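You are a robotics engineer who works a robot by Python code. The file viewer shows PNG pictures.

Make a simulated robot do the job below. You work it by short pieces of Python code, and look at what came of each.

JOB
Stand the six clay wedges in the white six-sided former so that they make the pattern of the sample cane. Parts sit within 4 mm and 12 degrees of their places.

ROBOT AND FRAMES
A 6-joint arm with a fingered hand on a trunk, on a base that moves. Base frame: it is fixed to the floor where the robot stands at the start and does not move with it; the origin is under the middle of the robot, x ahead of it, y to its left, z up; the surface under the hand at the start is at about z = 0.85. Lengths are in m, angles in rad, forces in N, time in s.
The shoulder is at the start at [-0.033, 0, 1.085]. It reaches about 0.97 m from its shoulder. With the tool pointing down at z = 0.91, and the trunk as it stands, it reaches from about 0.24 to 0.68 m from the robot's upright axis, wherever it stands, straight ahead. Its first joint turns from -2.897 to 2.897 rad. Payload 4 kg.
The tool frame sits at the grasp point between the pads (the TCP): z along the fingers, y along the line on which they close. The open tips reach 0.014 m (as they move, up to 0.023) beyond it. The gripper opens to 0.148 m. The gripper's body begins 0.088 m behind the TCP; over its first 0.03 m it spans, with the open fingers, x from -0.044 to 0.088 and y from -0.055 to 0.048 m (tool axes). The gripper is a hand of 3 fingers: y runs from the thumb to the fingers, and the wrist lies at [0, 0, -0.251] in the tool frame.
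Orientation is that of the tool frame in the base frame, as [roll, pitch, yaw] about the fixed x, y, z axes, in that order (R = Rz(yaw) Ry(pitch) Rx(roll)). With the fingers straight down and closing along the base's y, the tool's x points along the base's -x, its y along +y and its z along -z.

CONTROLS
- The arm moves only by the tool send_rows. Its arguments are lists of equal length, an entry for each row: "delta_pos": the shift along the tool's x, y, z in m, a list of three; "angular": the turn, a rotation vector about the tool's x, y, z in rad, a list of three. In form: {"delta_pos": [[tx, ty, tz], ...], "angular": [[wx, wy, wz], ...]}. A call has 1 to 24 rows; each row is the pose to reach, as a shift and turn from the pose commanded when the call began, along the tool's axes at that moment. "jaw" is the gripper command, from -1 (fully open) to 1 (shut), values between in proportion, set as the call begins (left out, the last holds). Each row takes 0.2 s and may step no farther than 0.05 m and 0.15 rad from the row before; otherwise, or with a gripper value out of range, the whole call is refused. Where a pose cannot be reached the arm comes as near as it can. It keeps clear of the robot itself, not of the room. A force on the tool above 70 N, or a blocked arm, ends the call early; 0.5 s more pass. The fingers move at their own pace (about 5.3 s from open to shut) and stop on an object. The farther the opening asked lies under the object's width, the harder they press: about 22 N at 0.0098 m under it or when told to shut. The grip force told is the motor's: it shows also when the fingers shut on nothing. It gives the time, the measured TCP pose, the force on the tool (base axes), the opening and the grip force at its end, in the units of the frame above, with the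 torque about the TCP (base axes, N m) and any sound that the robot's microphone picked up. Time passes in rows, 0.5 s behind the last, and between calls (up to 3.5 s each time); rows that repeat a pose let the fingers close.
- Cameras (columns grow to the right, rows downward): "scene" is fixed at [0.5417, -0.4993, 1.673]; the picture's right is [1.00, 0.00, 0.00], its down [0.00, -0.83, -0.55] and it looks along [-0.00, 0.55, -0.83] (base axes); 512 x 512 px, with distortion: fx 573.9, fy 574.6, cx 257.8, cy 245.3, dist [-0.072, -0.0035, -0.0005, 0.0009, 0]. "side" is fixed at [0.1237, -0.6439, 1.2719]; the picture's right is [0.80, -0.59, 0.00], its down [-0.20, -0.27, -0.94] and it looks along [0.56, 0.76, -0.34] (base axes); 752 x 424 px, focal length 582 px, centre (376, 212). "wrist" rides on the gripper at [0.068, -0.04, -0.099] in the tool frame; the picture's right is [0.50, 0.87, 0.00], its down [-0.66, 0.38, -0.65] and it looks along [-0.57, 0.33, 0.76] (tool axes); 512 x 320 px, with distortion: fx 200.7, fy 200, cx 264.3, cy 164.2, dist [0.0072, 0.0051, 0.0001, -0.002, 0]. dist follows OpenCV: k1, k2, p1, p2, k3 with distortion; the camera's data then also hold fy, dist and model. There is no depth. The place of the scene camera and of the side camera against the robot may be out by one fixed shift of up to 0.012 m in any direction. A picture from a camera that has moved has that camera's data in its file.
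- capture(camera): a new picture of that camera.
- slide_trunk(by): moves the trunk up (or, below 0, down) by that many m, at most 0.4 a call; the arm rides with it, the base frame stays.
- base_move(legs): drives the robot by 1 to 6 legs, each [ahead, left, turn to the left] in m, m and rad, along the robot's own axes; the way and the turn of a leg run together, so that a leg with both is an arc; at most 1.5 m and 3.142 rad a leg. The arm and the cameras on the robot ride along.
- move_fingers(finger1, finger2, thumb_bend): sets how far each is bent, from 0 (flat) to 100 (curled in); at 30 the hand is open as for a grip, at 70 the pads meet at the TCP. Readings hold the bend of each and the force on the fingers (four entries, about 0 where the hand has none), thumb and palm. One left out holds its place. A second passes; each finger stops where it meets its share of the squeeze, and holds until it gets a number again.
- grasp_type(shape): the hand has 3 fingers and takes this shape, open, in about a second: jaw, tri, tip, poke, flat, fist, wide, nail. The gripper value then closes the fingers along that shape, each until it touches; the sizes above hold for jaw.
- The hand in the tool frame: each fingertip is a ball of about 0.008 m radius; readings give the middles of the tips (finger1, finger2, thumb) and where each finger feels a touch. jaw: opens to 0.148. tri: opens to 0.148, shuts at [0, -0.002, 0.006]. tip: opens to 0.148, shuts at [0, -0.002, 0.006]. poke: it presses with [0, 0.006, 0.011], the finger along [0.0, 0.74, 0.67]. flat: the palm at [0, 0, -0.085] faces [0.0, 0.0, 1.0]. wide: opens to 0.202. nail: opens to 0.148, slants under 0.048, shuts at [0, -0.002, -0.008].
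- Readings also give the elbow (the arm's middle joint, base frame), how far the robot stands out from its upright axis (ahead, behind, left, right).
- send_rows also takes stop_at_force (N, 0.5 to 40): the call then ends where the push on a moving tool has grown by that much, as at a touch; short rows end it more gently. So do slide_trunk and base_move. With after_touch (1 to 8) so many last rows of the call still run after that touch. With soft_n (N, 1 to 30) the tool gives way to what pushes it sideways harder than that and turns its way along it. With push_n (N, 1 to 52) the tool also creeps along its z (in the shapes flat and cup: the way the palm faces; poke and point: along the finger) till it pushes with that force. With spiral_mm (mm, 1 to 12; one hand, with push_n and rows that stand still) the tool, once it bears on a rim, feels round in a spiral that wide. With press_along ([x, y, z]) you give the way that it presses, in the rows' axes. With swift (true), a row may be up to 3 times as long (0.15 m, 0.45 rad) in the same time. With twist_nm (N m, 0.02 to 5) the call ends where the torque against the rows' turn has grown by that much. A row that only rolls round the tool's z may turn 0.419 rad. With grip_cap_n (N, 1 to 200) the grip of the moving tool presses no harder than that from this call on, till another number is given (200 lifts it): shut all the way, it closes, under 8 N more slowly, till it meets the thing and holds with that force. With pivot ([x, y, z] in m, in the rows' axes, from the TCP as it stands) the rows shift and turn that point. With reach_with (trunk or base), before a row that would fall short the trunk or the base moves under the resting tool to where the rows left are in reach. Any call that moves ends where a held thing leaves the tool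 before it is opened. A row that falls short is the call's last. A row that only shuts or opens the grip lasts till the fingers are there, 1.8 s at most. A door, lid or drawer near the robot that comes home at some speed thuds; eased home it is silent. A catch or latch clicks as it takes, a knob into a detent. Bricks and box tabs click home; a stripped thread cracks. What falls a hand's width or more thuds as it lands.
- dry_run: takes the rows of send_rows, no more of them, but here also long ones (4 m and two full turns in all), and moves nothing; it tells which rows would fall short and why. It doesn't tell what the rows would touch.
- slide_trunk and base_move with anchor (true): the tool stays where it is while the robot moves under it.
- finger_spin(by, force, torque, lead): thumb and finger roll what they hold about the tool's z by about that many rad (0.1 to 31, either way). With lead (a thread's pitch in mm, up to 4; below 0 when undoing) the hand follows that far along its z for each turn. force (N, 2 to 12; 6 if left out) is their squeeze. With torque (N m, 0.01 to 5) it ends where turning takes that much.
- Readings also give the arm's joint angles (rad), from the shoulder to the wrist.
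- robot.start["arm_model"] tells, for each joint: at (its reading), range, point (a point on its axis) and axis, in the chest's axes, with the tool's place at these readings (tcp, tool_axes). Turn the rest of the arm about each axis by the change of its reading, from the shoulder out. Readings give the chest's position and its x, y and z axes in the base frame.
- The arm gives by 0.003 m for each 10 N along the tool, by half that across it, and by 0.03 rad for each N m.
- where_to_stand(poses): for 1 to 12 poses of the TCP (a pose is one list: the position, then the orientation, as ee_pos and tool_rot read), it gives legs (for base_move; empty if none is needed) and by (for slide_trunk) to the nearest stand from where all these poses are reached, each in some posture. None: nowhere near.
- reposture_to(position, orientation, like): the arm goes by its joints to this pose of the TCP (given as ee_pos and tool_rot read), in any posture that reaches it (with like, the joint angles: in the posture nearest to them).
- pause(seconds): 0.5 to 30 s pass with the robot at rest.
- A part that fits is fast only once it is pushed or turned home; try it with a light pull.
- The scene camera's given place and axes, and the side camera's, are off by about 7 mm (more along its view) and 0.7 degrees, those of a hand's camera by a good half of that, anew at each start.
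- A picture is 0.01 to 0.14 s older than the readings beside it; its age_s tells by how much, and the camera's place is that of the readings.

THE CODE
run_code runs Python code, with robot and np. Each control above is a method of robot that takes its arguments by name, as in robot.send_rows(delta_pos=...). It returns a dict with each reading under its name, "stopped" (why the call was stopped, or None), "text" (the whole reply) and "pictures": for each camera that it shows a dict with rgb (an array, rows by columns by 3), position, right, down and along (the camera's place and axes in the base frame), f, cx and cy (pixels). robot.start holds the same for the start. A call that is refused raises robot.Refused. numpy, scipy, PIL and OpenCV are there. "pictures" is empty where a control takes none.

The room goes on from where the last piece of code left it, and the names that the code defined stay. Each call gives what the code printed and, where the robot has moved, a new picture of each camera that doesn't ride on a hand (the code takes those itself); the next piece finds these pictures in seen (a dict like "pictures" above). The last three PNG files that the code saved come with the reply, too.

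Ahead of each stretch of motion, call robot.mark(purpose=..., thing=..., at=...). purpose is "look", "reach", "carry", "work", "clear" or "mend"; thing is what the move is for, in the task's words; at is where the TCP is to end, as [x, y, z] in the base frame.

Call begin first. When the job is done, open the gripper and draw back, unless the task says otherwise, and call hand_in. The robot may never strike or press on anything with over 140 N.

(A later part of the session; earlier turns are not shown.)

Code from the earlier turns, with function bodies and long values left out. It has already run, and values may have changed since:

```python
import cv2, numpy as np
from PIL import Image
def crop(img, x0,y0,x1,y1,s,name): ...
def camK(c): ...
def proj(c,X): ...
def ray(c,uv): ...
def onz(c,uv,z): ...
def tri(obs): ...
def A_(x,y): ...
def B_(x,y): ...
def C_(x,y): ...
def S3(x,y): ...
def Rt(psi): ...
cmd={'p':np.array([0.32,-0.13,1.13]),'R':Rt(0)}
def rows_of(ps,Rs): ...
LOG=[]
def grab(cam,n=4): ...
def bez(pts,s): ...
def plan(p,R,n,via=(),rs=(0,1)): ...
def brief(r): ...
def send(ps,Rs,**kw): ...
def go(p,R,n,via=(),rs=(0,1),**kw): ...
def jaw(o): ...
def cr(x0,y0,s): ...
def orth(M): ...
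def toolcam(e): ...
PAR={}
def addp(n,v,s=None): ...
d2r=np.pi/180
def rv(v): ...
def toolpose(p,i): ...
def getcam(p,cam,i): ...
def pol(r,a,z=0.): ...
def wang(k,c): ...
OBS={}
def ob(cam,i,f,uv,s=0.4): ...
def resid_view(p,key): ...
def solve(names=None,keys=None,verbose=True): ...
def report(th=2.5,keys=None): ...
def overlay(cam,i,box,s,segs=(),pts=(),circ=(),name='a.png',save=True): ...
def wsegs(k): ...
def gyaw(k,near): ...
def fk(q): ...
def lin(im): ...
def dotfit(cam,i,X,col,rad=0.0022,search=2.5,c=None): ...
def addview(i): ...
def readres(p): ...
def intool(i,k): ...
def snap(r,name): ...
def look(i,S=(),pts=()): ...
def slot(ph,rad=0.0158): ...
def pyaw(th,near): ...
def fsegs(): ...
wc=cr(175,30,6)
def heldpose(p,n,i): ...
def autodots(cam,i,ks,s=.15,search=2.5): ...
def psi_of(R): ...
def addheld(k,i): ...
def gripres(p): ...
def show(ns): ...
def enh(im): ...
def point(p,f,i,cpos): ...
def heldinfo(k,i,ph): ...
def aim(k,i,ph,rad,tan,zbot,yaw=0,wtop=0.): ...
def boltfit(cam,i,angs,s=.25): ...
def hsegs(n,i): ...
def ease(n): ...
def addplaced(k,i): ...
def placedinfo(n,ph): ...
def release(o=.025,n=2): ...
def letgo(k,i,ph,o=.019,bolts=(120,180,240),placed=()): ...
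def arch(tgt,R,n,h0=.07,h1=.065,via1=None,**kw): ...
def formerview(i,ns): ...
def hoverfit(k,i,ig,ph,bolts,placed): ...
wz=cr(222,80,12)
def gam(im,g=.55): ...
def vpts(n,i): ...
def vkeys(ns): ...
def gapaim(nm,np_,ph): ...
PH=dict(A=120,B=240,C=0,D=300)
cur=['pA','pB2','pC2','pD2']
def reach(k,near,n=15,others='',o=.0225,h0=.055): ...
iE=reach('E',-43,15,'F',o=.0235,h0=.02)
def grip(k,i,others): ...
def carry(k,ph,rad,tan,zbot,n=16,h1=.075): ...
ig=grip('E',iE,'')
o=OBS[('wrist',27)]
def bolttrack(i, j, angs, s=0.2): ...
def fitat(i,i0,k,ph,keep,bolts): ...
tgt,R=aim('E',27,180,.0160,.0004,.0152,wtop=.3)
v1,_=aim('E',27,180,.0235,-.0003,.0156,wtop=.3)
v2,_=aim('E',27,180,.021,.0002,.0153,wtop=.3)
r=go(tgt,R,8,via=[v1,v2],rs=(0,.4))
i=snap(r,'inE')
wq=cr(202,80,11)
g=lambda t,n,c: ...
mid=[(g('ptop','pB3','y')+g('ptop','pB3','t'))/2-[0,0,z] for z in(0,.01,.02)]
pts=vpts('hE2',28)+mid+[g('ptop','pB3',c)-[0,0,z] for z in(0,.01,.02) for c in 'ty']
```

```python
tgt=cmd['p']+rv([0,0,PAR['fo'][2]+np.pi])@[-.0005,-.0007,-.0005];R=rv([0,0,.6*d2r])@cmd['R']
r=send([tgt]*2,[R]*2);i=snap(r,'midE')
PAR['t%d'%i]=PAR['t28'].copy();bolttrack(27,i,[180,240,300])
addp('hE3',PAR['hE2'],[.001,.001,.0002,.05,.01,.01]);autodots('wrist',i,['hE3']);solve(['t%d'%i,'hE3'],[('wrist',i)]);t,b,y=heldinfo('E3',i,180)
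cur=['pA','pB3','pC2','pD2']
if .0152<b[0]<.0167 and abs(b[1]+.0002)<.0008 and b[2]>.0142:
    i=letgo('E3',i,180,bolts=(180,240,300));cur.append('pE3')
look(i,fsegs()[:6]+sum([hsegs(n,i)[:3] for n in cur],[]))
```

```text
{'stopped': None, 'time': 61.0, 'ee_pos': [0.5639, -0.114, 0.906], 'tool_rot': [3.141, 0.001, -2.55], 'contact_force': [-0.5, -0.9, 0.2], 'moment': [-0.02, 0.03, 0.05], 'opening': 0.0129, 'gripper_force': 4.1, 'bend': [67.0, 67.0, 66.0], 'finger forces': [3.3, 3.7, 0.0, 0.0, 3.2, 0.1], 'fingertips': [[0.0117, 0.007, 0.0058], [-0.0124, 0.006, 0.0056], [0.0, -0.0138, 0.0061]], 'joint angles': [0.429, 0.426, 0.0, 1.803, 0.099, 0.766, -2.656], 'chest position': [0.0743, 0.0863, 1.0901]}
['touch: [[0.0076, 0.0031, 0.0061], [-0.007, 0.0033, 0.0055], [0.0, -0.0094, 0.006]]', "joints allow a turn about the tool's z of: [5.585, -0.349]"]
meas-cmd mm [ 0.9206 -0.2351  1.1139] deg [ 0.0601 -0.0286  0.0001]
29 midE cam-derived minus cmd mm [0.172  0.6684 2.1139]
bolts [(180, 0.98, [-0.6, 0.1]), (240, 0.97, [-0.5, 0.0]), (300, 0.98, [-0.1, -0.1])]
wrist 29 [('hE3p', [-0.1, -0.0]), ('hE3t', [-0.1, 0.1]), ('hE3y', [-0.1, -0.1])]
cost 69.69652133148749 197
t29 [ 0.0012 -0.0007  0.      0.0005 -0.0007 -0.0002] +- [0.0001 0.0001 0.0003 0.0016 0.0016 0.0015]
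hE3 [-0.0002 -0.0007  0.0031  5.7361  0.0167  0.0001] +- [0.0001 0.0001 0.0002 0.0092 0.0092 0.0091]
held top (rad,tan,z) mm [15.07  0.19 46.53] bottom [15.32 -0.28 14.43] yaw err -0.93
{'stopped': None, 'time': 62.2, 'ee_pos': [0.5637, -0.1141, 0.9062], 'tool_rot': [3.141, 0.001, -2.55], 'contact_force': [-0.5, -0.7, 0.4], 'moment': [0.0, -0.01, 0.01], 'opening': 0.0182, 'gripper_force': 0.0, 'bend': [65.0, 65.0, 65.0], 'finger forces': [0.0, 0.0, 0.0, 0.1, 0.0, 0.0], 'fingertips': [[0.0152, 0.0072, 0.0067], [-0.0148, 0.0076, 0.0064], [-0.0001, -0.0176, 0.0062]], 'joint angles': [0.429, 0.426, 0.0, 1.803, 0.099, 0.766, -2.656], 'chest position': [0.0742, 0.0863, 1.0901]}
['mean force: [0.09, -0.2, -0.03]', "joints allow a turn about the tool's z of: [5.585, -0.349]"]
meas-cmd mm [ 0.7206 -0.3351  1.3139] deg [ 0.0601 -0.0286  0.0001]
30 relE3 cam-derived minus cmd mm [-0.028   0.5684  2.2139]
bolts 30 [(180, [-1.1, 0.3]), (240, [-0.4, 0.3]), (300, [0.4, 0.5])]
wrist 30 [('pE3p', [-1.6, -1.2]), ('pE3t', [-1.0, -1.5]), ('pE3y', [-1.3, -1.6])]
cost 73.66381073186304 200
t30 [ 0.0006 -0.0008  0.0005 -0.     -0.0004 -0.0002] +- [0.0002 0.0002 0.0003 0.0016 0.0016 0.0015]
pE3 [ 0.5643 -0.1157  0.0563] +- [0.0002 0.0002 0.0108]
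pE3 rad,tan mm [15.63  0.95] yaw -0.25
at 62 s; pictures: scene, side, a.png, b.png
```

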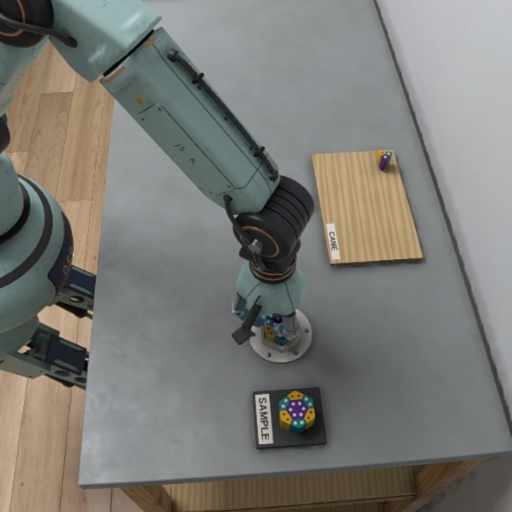

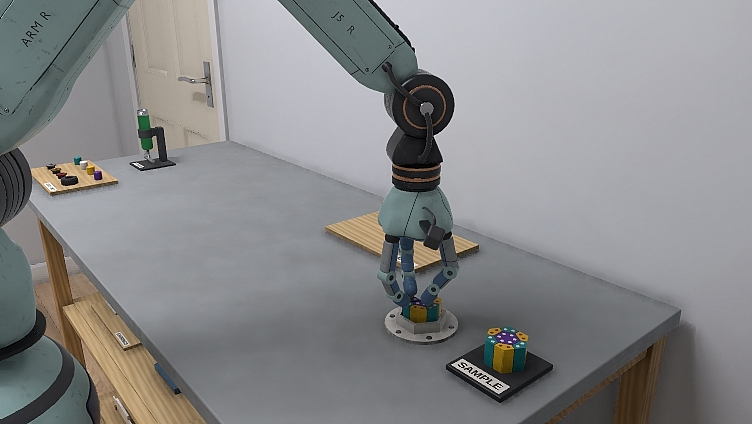

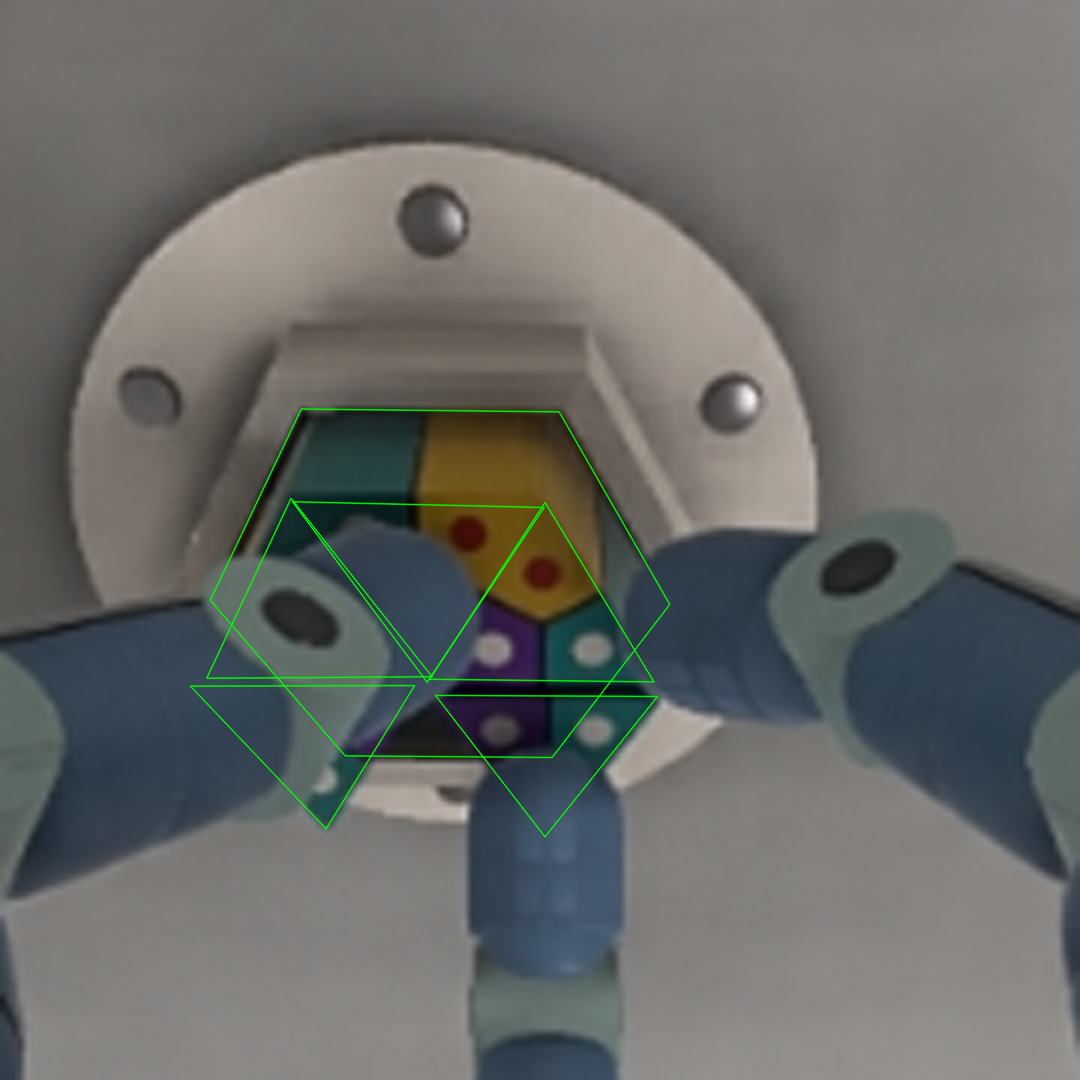

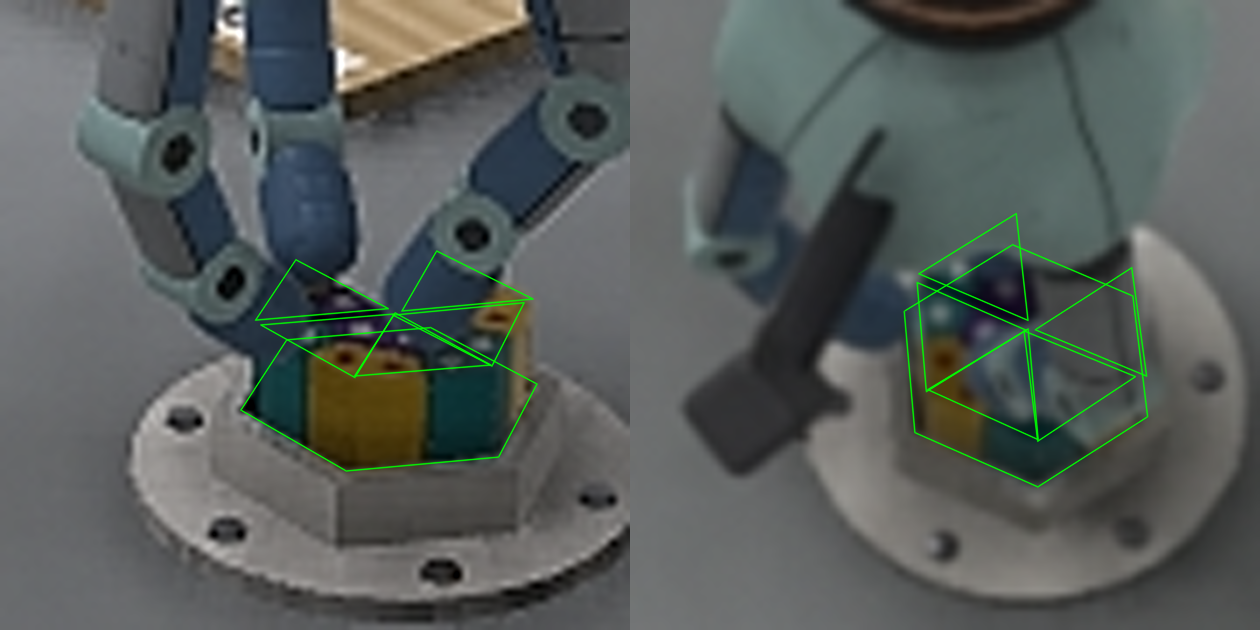

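```python
iF=reach('F',49,17,'',o=.0235);i=iF
look(i,wsegs('F'))
PH['E']=180;PH['F']=60
def remeasure(i,tag):
    global cur
    new=[]
    for n in cur: addp(n[:2]+tag,PAR[n],[.001,.001,.03]);new.append(n[:2]+tag)
    cur=new;autodots('scene',i,cur,s=.1,search=1);solve(cur,[('scene',i)],verbose=False)
    for n in cur: placedinfo(n,PH[n[1]])
remeasure(i,'4');formerview(i,cur);print(gapaim('pC4','pA4',60))
```

```text
[0.7852 0.2265 0.8965] 49.357807053189845
{'stopped': None, 'time': 65.8, 'ee_pos': [0.7852, 0.2272, 0.8968], 'tool_rot': [-3.137, -0.002, -2.282], 'contact_force': [0.2, 0.7, -0.5], 'moment': [-0.01, 0.02, 0.0], 'opening': 0.0227, 'gripper_force': 0.0, 'bend': [64.0, 64.0, 64.0], 'finger forces': [0.1, 0.0, 0.0, 0.1, 0.0, 0.1], 'fingertips': [[0.0167, 0.0094, 0.0059], [-0.0169, 0.0102, 0.006], [0.0003, -0.0199, 0.006]], 'joint angles': [-0.206, 0.967, 0.0, 0.742, -0.038, 1.274, -2.213], 'chest position': [0.0742, 0.0862, 1.0901]}
["joints allow a turn about the tool's z of: [5.236, -0.698]"]
meas-cmd mm [0.0076 0.6569 0.2501] deg [-0.2585 -0.1248 -0.1065]
31 atF cam-derived minus cmd mm [-0.7278  1.5875  0.1501]
wrist 31 [('Fp', [0.8, 0.3]), ('Ft', [0.8, 0.2]), ('Fy', [0.6, 0.2])]
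cost 122.16339082428252 580
t31 [ 0.0004 -0.0002 -0.     -0.0031 -0.0015 -0.0012] +- [0.0001 0.0002 0.0003 0.0017 0.0017 0.0016]
F [0.7857 0.2266 4.5286] +- [0.     0.0001 0.0057]
top centre in tool mm [-0.2257  0.0873  2.9544] world [ 0.0856  0.2189 -2.955 ]
scene 31 [('pA4p', [0.2, -0.5]), ('pA4t', [0.3, -0.5]), ('pA4y', [0.2, -0.6]), ('pB4p', [0.0, 0.6]), ('pB4t', [0.1, 0.5]), ('pB4y', [0.1, 0.7]), ('pC4p', [-0.0, -0.2]), ('pC4t', [-0.1, -0.1]), ('pC4y', [-0.2, 0.0]), ('pD4p', [0.8, -0.1]), ('pD4t', [0.8, -0.1]), ('pD4y', [0.8, -0.0]), ('pE4p', [-0.0, 0.0]), ('pE4t', [0.1, 0.1]), ('pE4y', [0.1, 0.2])]
pA4 rad,tan mm [16.68 -1.55] yaw 0.04
pB4 rad,tan mm [16.67  0.73] yaw 0.19
pC4 rad,tan mm [16.51 -0.75] yaw -0.21
pD4 rad,tan mm [16.22 -0.05] yaw 0.71
pE4 rad,tan mm [15.57  1.17] yaw 0.47
pC4 rad,tan mm [16.51 -0.75] yaw -0.21
pA4 rad,tan mm [16.68 -1.55] yaw 0.04
room 1.3338633270241667 -0.5683236643524857
-0.0010982603876308616
at 66 s; pictures: scene, side, a.png, b.png, c.png
```

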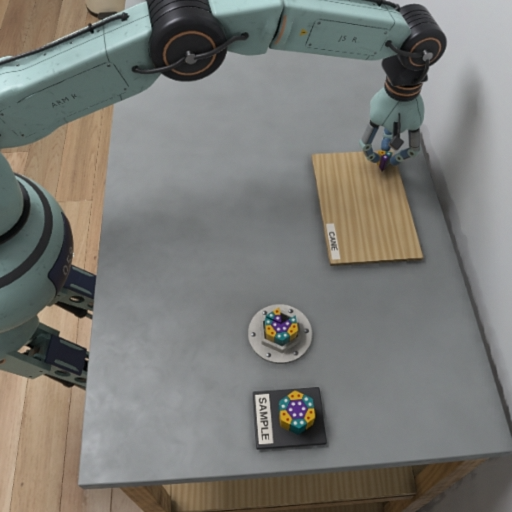

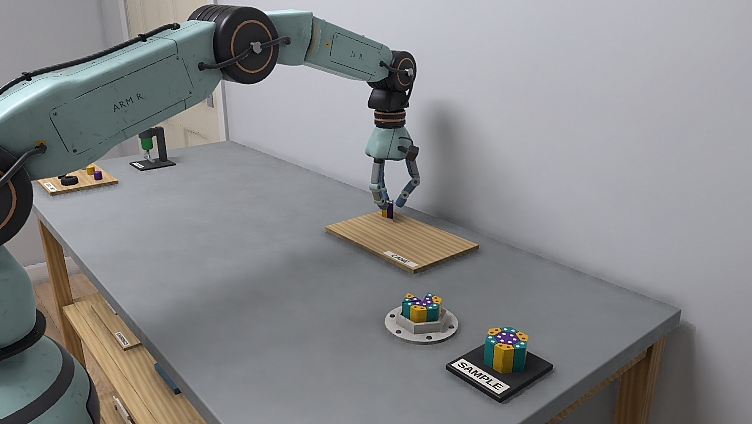

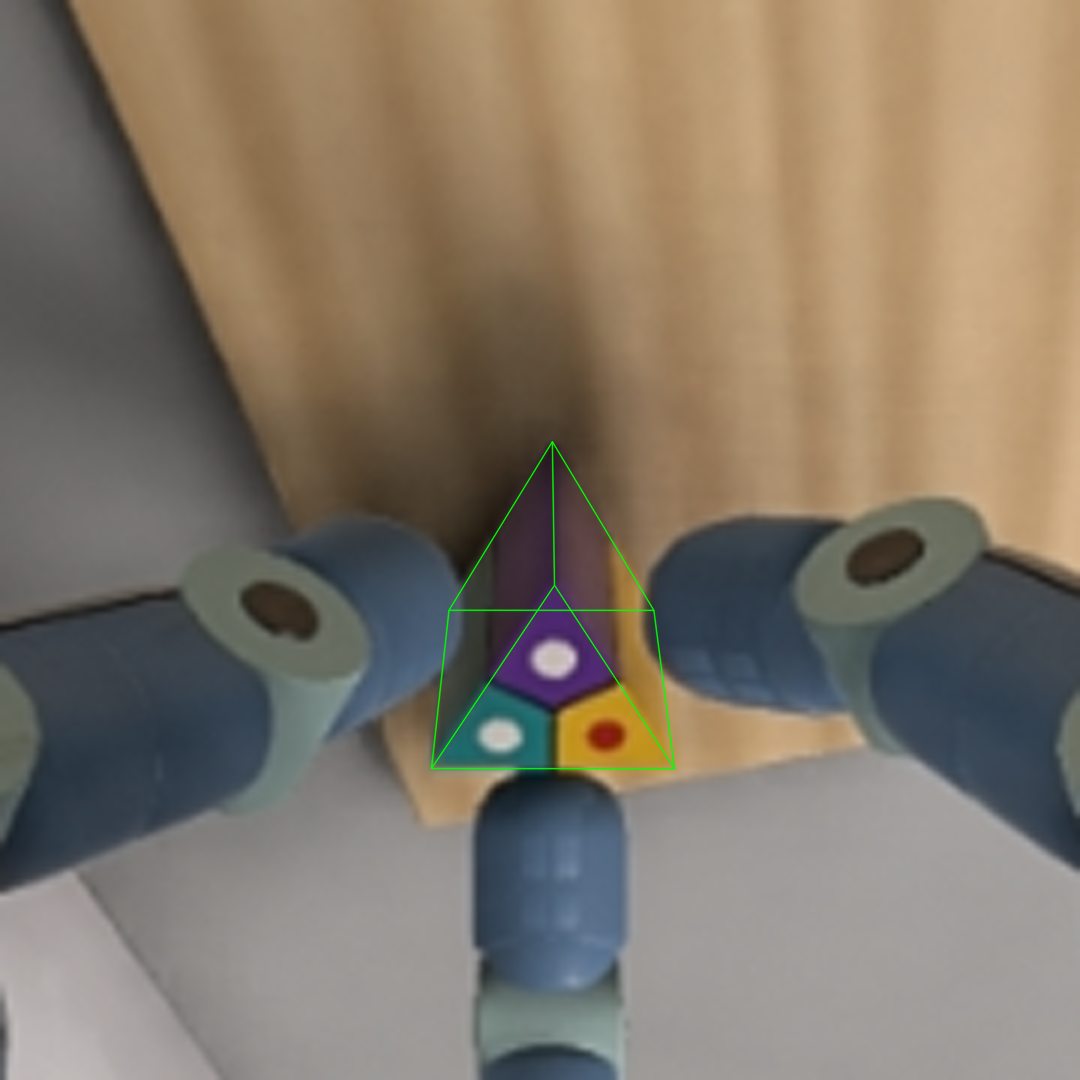

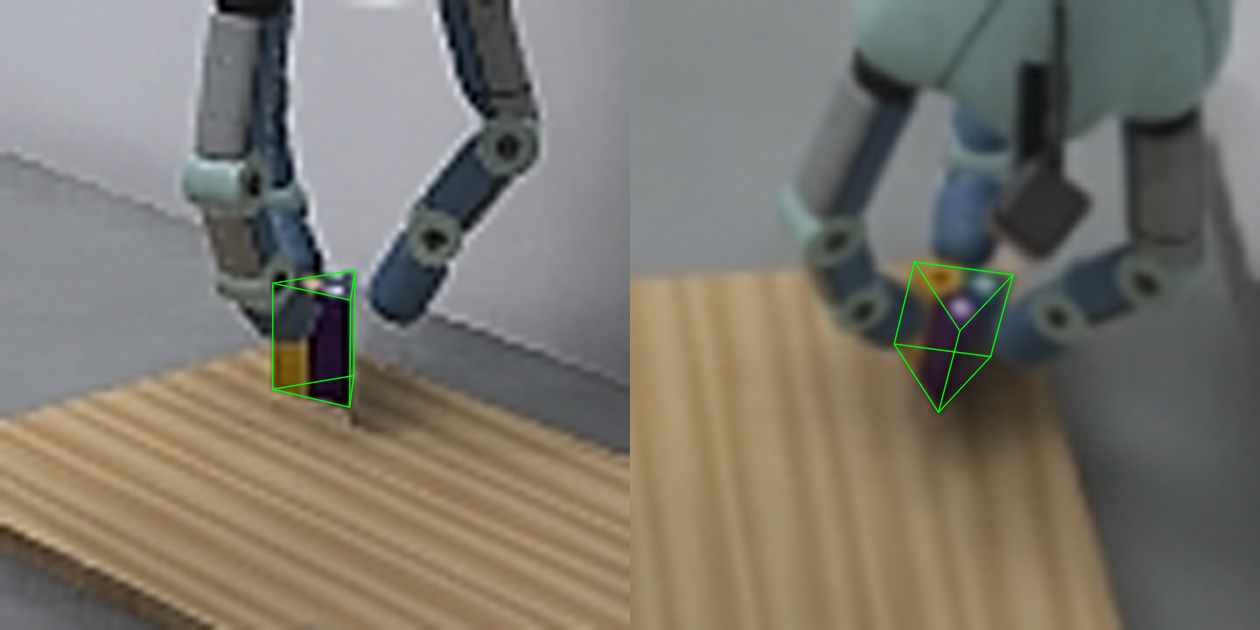

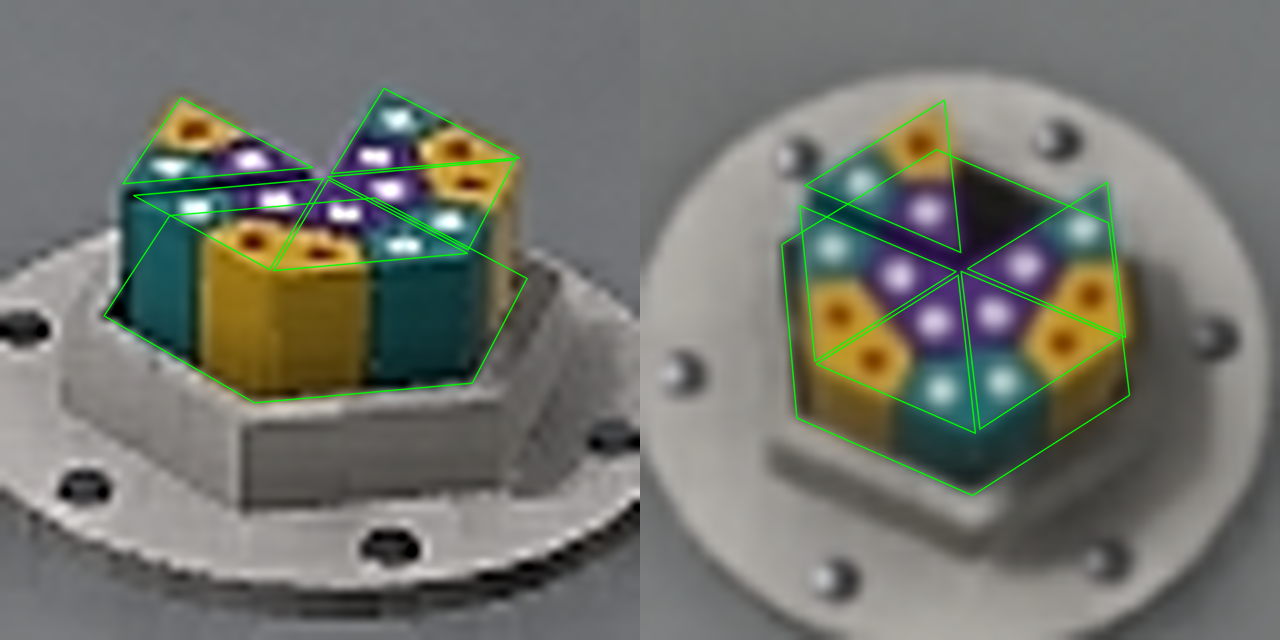

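```python
ig=grip('F',iF,'')
i=carry('F',60,.0225,-.0005,.019,n=17)
hoverfit('F',i,ig,60,[180,240,300],cur);iH=i
```

```text
top centre in tool mm [-0.2257  0.0873  2.9544] world [ 0.0856  0.2189 -2.955 ]
dyaw 0.18179347336439378
{'stopped': None, 'time': 67.0, 'ee_pos': [0.7851, 0.2272, 0.8971], 'tool_rot': [-3.138, 0.001, -2.273], 'contact_force': [-0.1, 1.0, 0.0], 'moment': [-0.01, -0.01, 0.0], 'opening': 0.0121, 'gripper_force': 4.0, 'bend': [67.0, 67.0, 66.0], 'finger forces': [3.9, 3.9, 0.0, 0.0, 3.6, 0.0], 'fingertips': [[0.012, 0.0069, 0.0061], [-0.0121, 0.0063, 0.0052], [0.0004, -0.0136, 0.0064]], 'joint angles': [-0.206, 0.965, 0.0, 0.744, -0.037, 1.272, -2.222], 'chest position': [0.0741, 0.0863, 1.0901]}
['mean force: [0.1, -0.11, 0.49]', 'touch: [[0.0071, 0.0039, 0.0061], [-0.0068, 0.0035, 0.0053], [0.0001, -0.0084, 0.0061]]', "joints allow a turn about the tool's z of: [5.236, -0.698]"]
meas-cmd mm [-0.1566  0.4928  0.3663] deg [-0.0897 -0.1939  0.2633]
32 gripF cam-derived minus cmd mm [-1.8901  0.2593  1.5663]
wrist 32 [('hFp', [-0.4, -0.6]), ('hFt', [-0.2, -0.2]), ('hFy', [-0.3, -0.4])]
cost 69.02930753214427 210
t32 [ 0.0001  0.0001  0.0001 -0.0017 -0.0027  0.0029] +- [0.0003 0.0003 0.0003 0.0017 0.0017 0.0017]
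hF [ 0.0001 -0.0003  0.0033  3.6734  0.0033 -0.0062] +- [0.0002 0.0001 0.0003 0.0093 0.0107 0.0107]
[ 0.5903 -0.0939  0.9097] 32.998636905944124
{'stopped': None, 'time': 70.7, 'ee_pos': [0.5913, -0.094, 0.9089], 'tool_rot': [-3.14, -0.002, -2.562], 'contact_force': [-0.7, 0.8, 0.3], 'moment': [0.0, 0.01, 0.01], 'opening': 0.0124, 'gripper_force': 3.9, 'bend': [67.0, 67.0, 66.0], 'finger forces': [3.7, 3.1, 0.1, 0.0, 3.8, 0.0], 'fingertips': [[0.012, 0.0069, 0.0061], [-0.0121, 0.0064, 0.0059], [0.0004, -0.0136, 0.0064]], 'joint angles': [0.368, 0.452, 0.0, 1.731, 0.079, 0.808, -2.566], 'chest position': [0.0742, 0.0863, 1.0901]}
['touch: [[0.0072, 0.0044, 0.0062], [-0.0076, 0.0032, 0.0062], [0.0004, -0.0079, 0.0059]]', "joints allow a turn about the tool's z of: [5.585, -0.349]"]
meas-cmd mm [ 1.0058 -0.0914 -0.7923] deg [-0.139   0.0462  0.2097]
33 overF cam-derived minus cmd mm [0.9709 1.9624 0.0077]
bolts 33 [(180, [0.7, -0.6]), (300, [1.1, -0.7])]
wrist 33 [('hFp', [0.2, 0.4]), ('hFt', [-0.0, 0.3]), ('hFy', [-0.1, 0.4]), ('pA4p', [1.1, -0.6]), ('pA4t', [1.2, -0.6]), ('pB4p', [1.0, -0.7]), ('pB4t', [1.1, -0.8]), ('pB4y', [1.2, -0.7]), ('pC4p', [0.7, -0.4]), ('pC4y', [0.7, -0.1]), ('pD4p', [0.9, -0.7]), ('pD4t', [1.1, -0.9]), ('pD4y', [0.8, -0.8]), ('pE4p', [1.2, -0.4]), ('pE4t', [1.2, -0.4]), ('pE4y', [1.2, -0.5])]
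cost 80.95322725904784 246
t33 [ 0.0007  0.0002 -0.0003 -0.0017  0.0005  0.0026] +- [0.0001 0.0001 0.0002 0.0015 0.0015 0.0012]
hF [-0.0001 -0.0001  0.0033  3.6617 -0.002  -0.0011] +- [0.0001 0.0001 0.0002 0.0093 0.0106 0.0104]
held top (rad,tan,z) mm [23.05 -1.21 50.77] bottom [23.   -1.29 18.66] yaw err -0.53
at 71 s; pictures: scene, side, a.png, b.png, c.png
```

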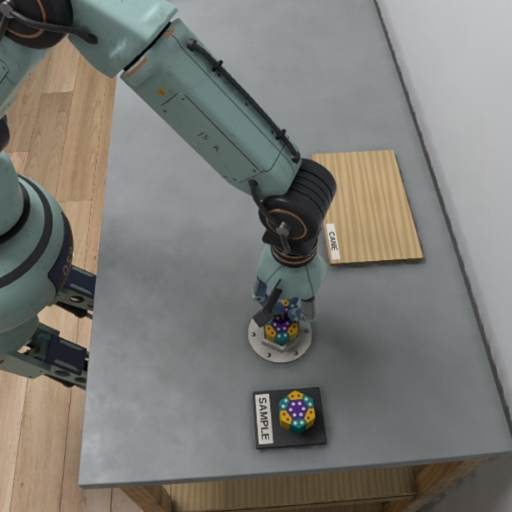

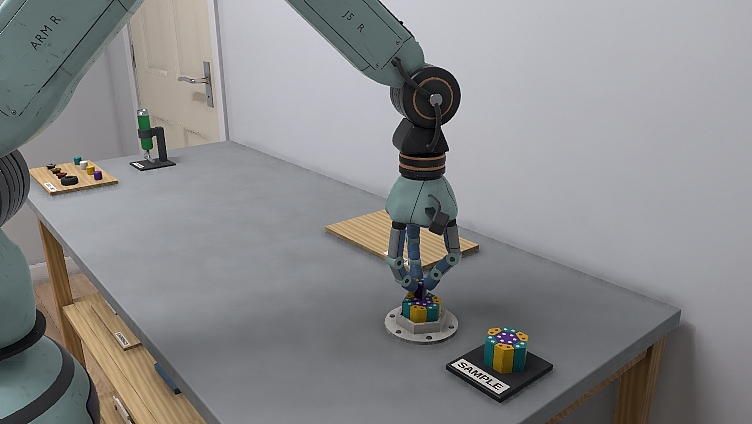

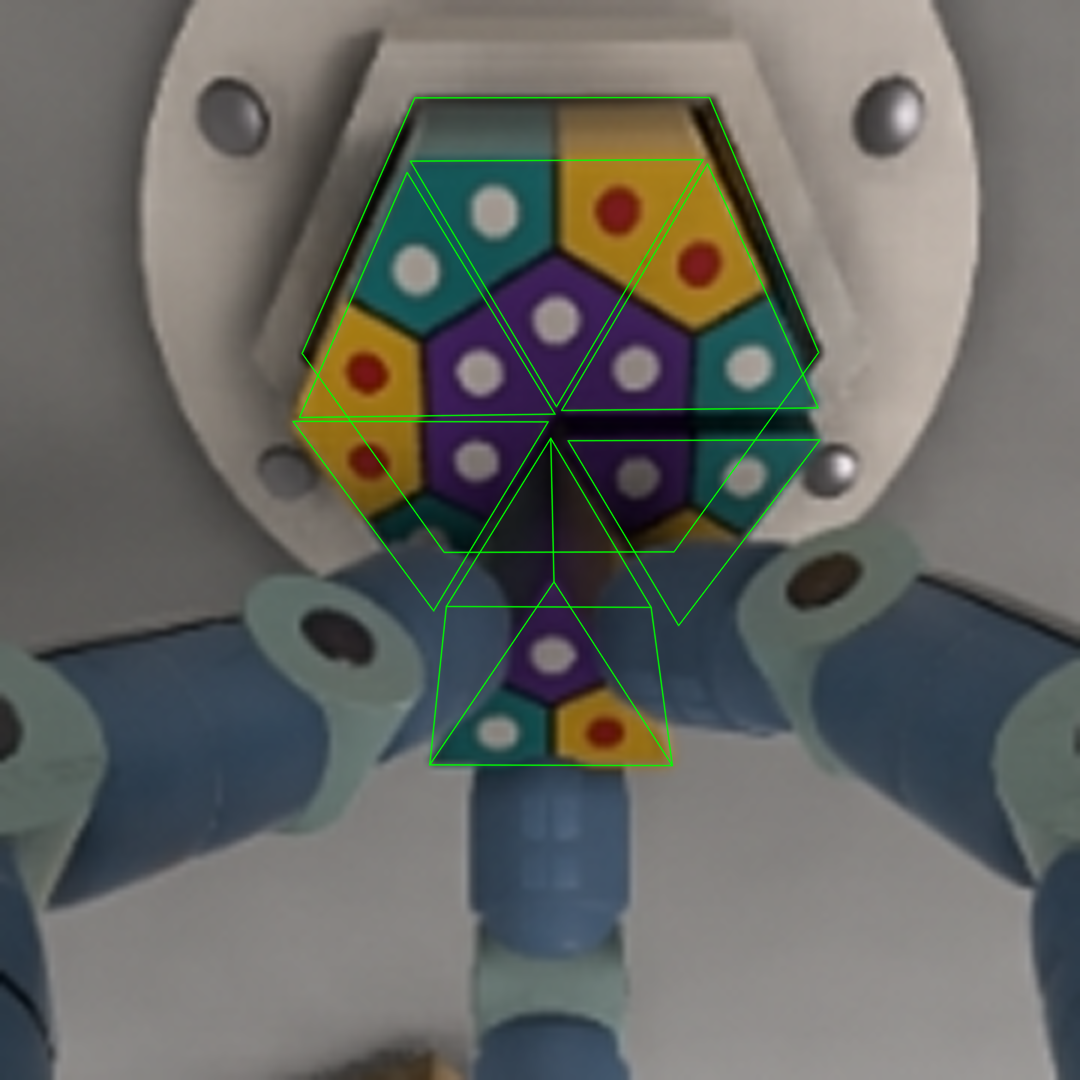

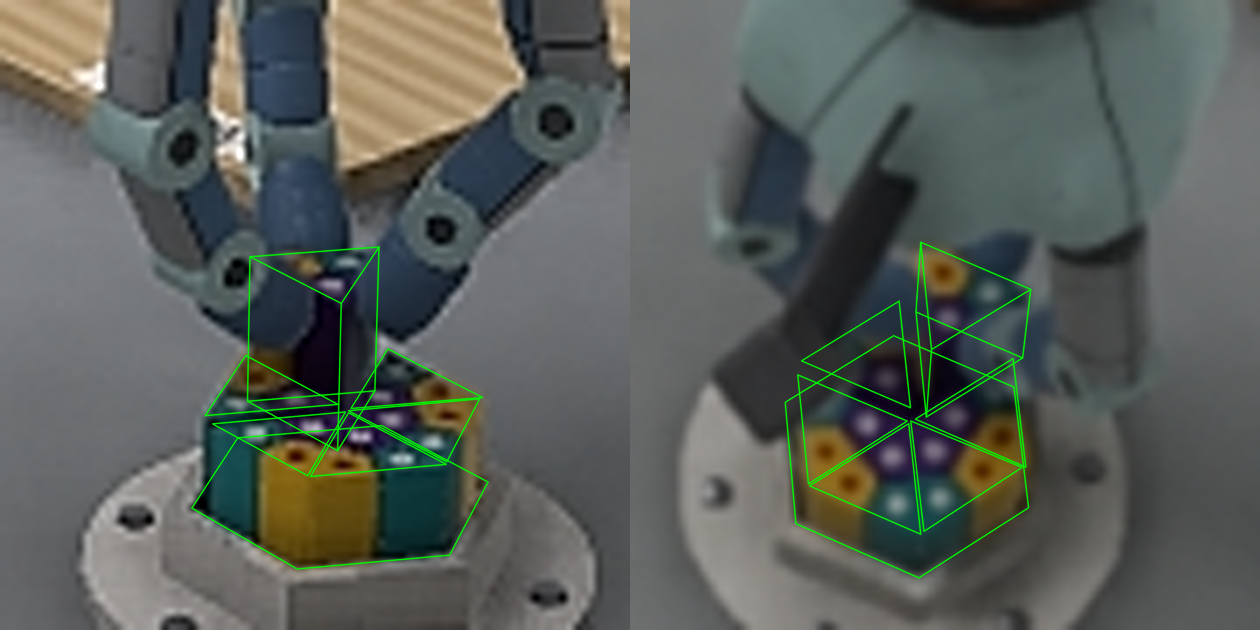

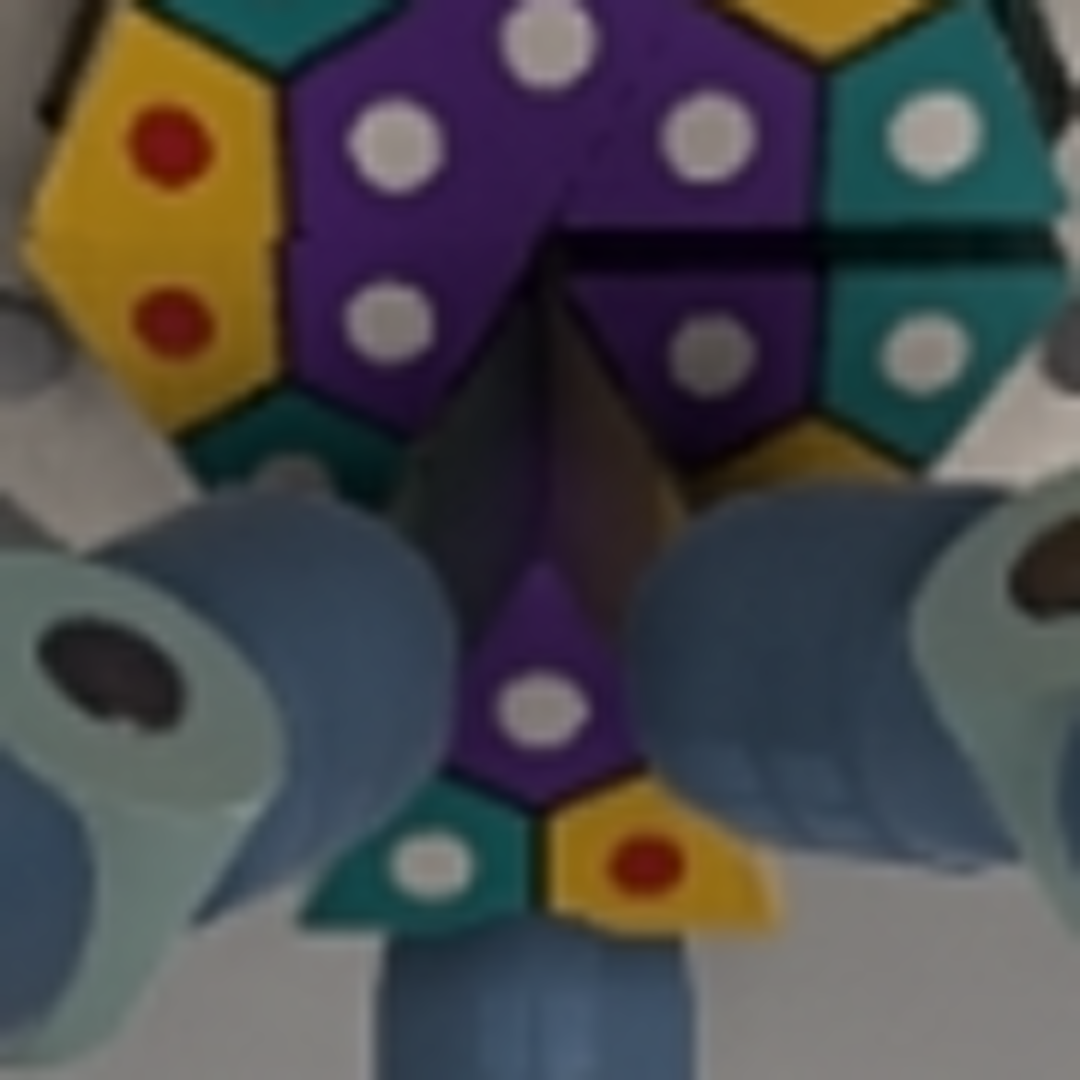

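```python
solve(['t%d'%iH,'hF',*cur],vkeys(cur),verbose=False)
for n in cur: placedinfo(n,PH[n[1]])
way=[(.0228,-.0011,.0178),(.0218,-.0005,.0161),(.0198,.0002,.0154),(.0177,.0005,.0152),(.0165,.0005,.0151),(.0162,.0004,.0150),(.0162,-.0002,.0148),(.0162,-.0004,.0147)]
import io,contextlib
with contextlib.redirect_stdout(io.StringIO()): pr=[aim('F',iH,60,*w,wtop=.3) for w in way]
robot.mark(purpose='carry',thing='clay wedge',at=pr[-1][0].tolist())
r=send([p for p,_ in pr],[R for _,R in pr]);i=snap(r,'inF')
PAR['t%d'%i]=PAR['t%d'%iH].copy();bolttrack(iH,i,[180,300])
addp('hF2',PAR['hF'],[.001,.001,.0002,.05,.01,.01]);addp('pA5',PAR['pA4'],[.002,.002,.05]);addp('pC5',PAR['pC4'],[.002,.002,.05])
cur=['pA5','pB4','pC5','pD4','pE4']
autodots('wrist',i,['hF2',*cur])
for f in [('pdot','pA5','y'),('pdot','pC5','t')]: OBS[('wrist',i)].pop(f,None)
solve(['t%d'%i,'hF2','pA5','pC5'],[('wrist',i)]);heldinfo('F2',i,60);print(gapaim('pC5','pA5',60))
look(i,fsegs()[:6]+hsegs('hF2',i)+sum([hsegs(n,i)[:3] for n in cur],[]));overlay('wrist',i,(222,80,312,170),12,name='c.png');
```

```text
pA4 rad,tan mm [16.7  -1.46] yaw -0.04
pB4 rad,tan mm [16.68  0.74] yaw 0.16
pC4 rad,tan mm [16.61 -0.67] yaw 0.48
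pD4 rad,tan mm [16.27 -0.1 ] yaw 0.28
pE4 rad,tan mm [15.56  1.08] yaw 0.69
{'stopped': None, 'time': 72.5, 'ee_pos': [0.5878, -0.1004, 0.9055], 'tool_rot': [-3.139, -0.003, -2.554], 'contact_force': [-0.6, -0.5, -0.2], 'moment': [0.01, -0.01, 0.01], 'opening': 0.0126, 'gripper_force': 3.5, 'bend': [67.0, 67.0, 66.0], 'finger forces': [3.5, 3.9, 0.0, 0.0, 3.8, 0.0], 'fingertips': [[0.012, 0.0071, 0.0054], [-0.0123, 0.0054, 0.0067], [0.0004, -0.0136, 0.0064]], 'joint angles': [0.386, 0.457, 0.0, 1.735, 0.082, 0.801, -2.594], 'chest position': [0.0742, 0.0862, 1.0901]}
['touch: [[0.0074, 0.0041, 0.0057], [-0.007, 0.0031, 0.0061], [0.0004, -0.0087, 0.0055]]', "joints allow a turn about the tool's z of: [5.585, -0.349]"]
meas-cmd mm [ 1.3179 -0.8329 -0.1152] deg [-0.2189  0.0609  0.1131]
34 inF cam-derived minus cmd mm [ 0.595  -1.037   2.4848]
bolts [(180, 0.98, [-0.2, 1.5]), (300, 0.98, [-0.6, 1.9])]
wrist 34 [('hF2p', [0.0, 0.3]), ('hF2t', [-0.3, -0.0]), ('hF2y', [-0.3, 0.5]), ('pA5t', [3.1, -1.8]), ('pB4p', [1.8, 1.8]), ('pB4t', [2.1, 2.2]), ('pB4y', [1.8, 2.3]), ('pC5y', [1.4, 0.1]), ('pD4p', [1.7, 1.2]), ('pD4t', [2.0, 1.4]), ('pD4y', [1.9, 1.3]), ('pE4p', [1.6, 1.7]), ('pE4t', [1.4, 1.7]), ('pE4y', [1.5, 2.1])]
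cost 93.94885484032343 254
t34 [ 0.001  -0.0015  0.0003 -0.0034  0.0006  0.0024] +- [0.0001 0.0001 0.0002 0.0015 0.0016 0.0013]
hF2 [-0.0004 -0.0001  0.0033  3.6373  0.0005  0.0006] +- [0.0001 0.0001 0.0002 0.0093 0.0092 0.009 ]
pA5 [ 0.5699 -0.1008 -0.9808] +- [0.0001 0.0003 0.0493]
pC5 [ 0.5963 -0.1144 -3.0752] +- [0.0003 0.0002 0.0493]
held top (rad,tan,z) mm [15.12 -1.49 47.34] bottom [15.01 -1.5  15.23] yaw err -1.37
pC5 rad,tan mm [16.39 -1.6 ] yaw 0.33
pA5 rad,tan mm [16.3   1.04] yaw 0.33
room 2.007824841605621 1.4854464488249621
-0.00030160415287566923
at 73 s; pictures: scene, side, a.png, b.png, c.png
```

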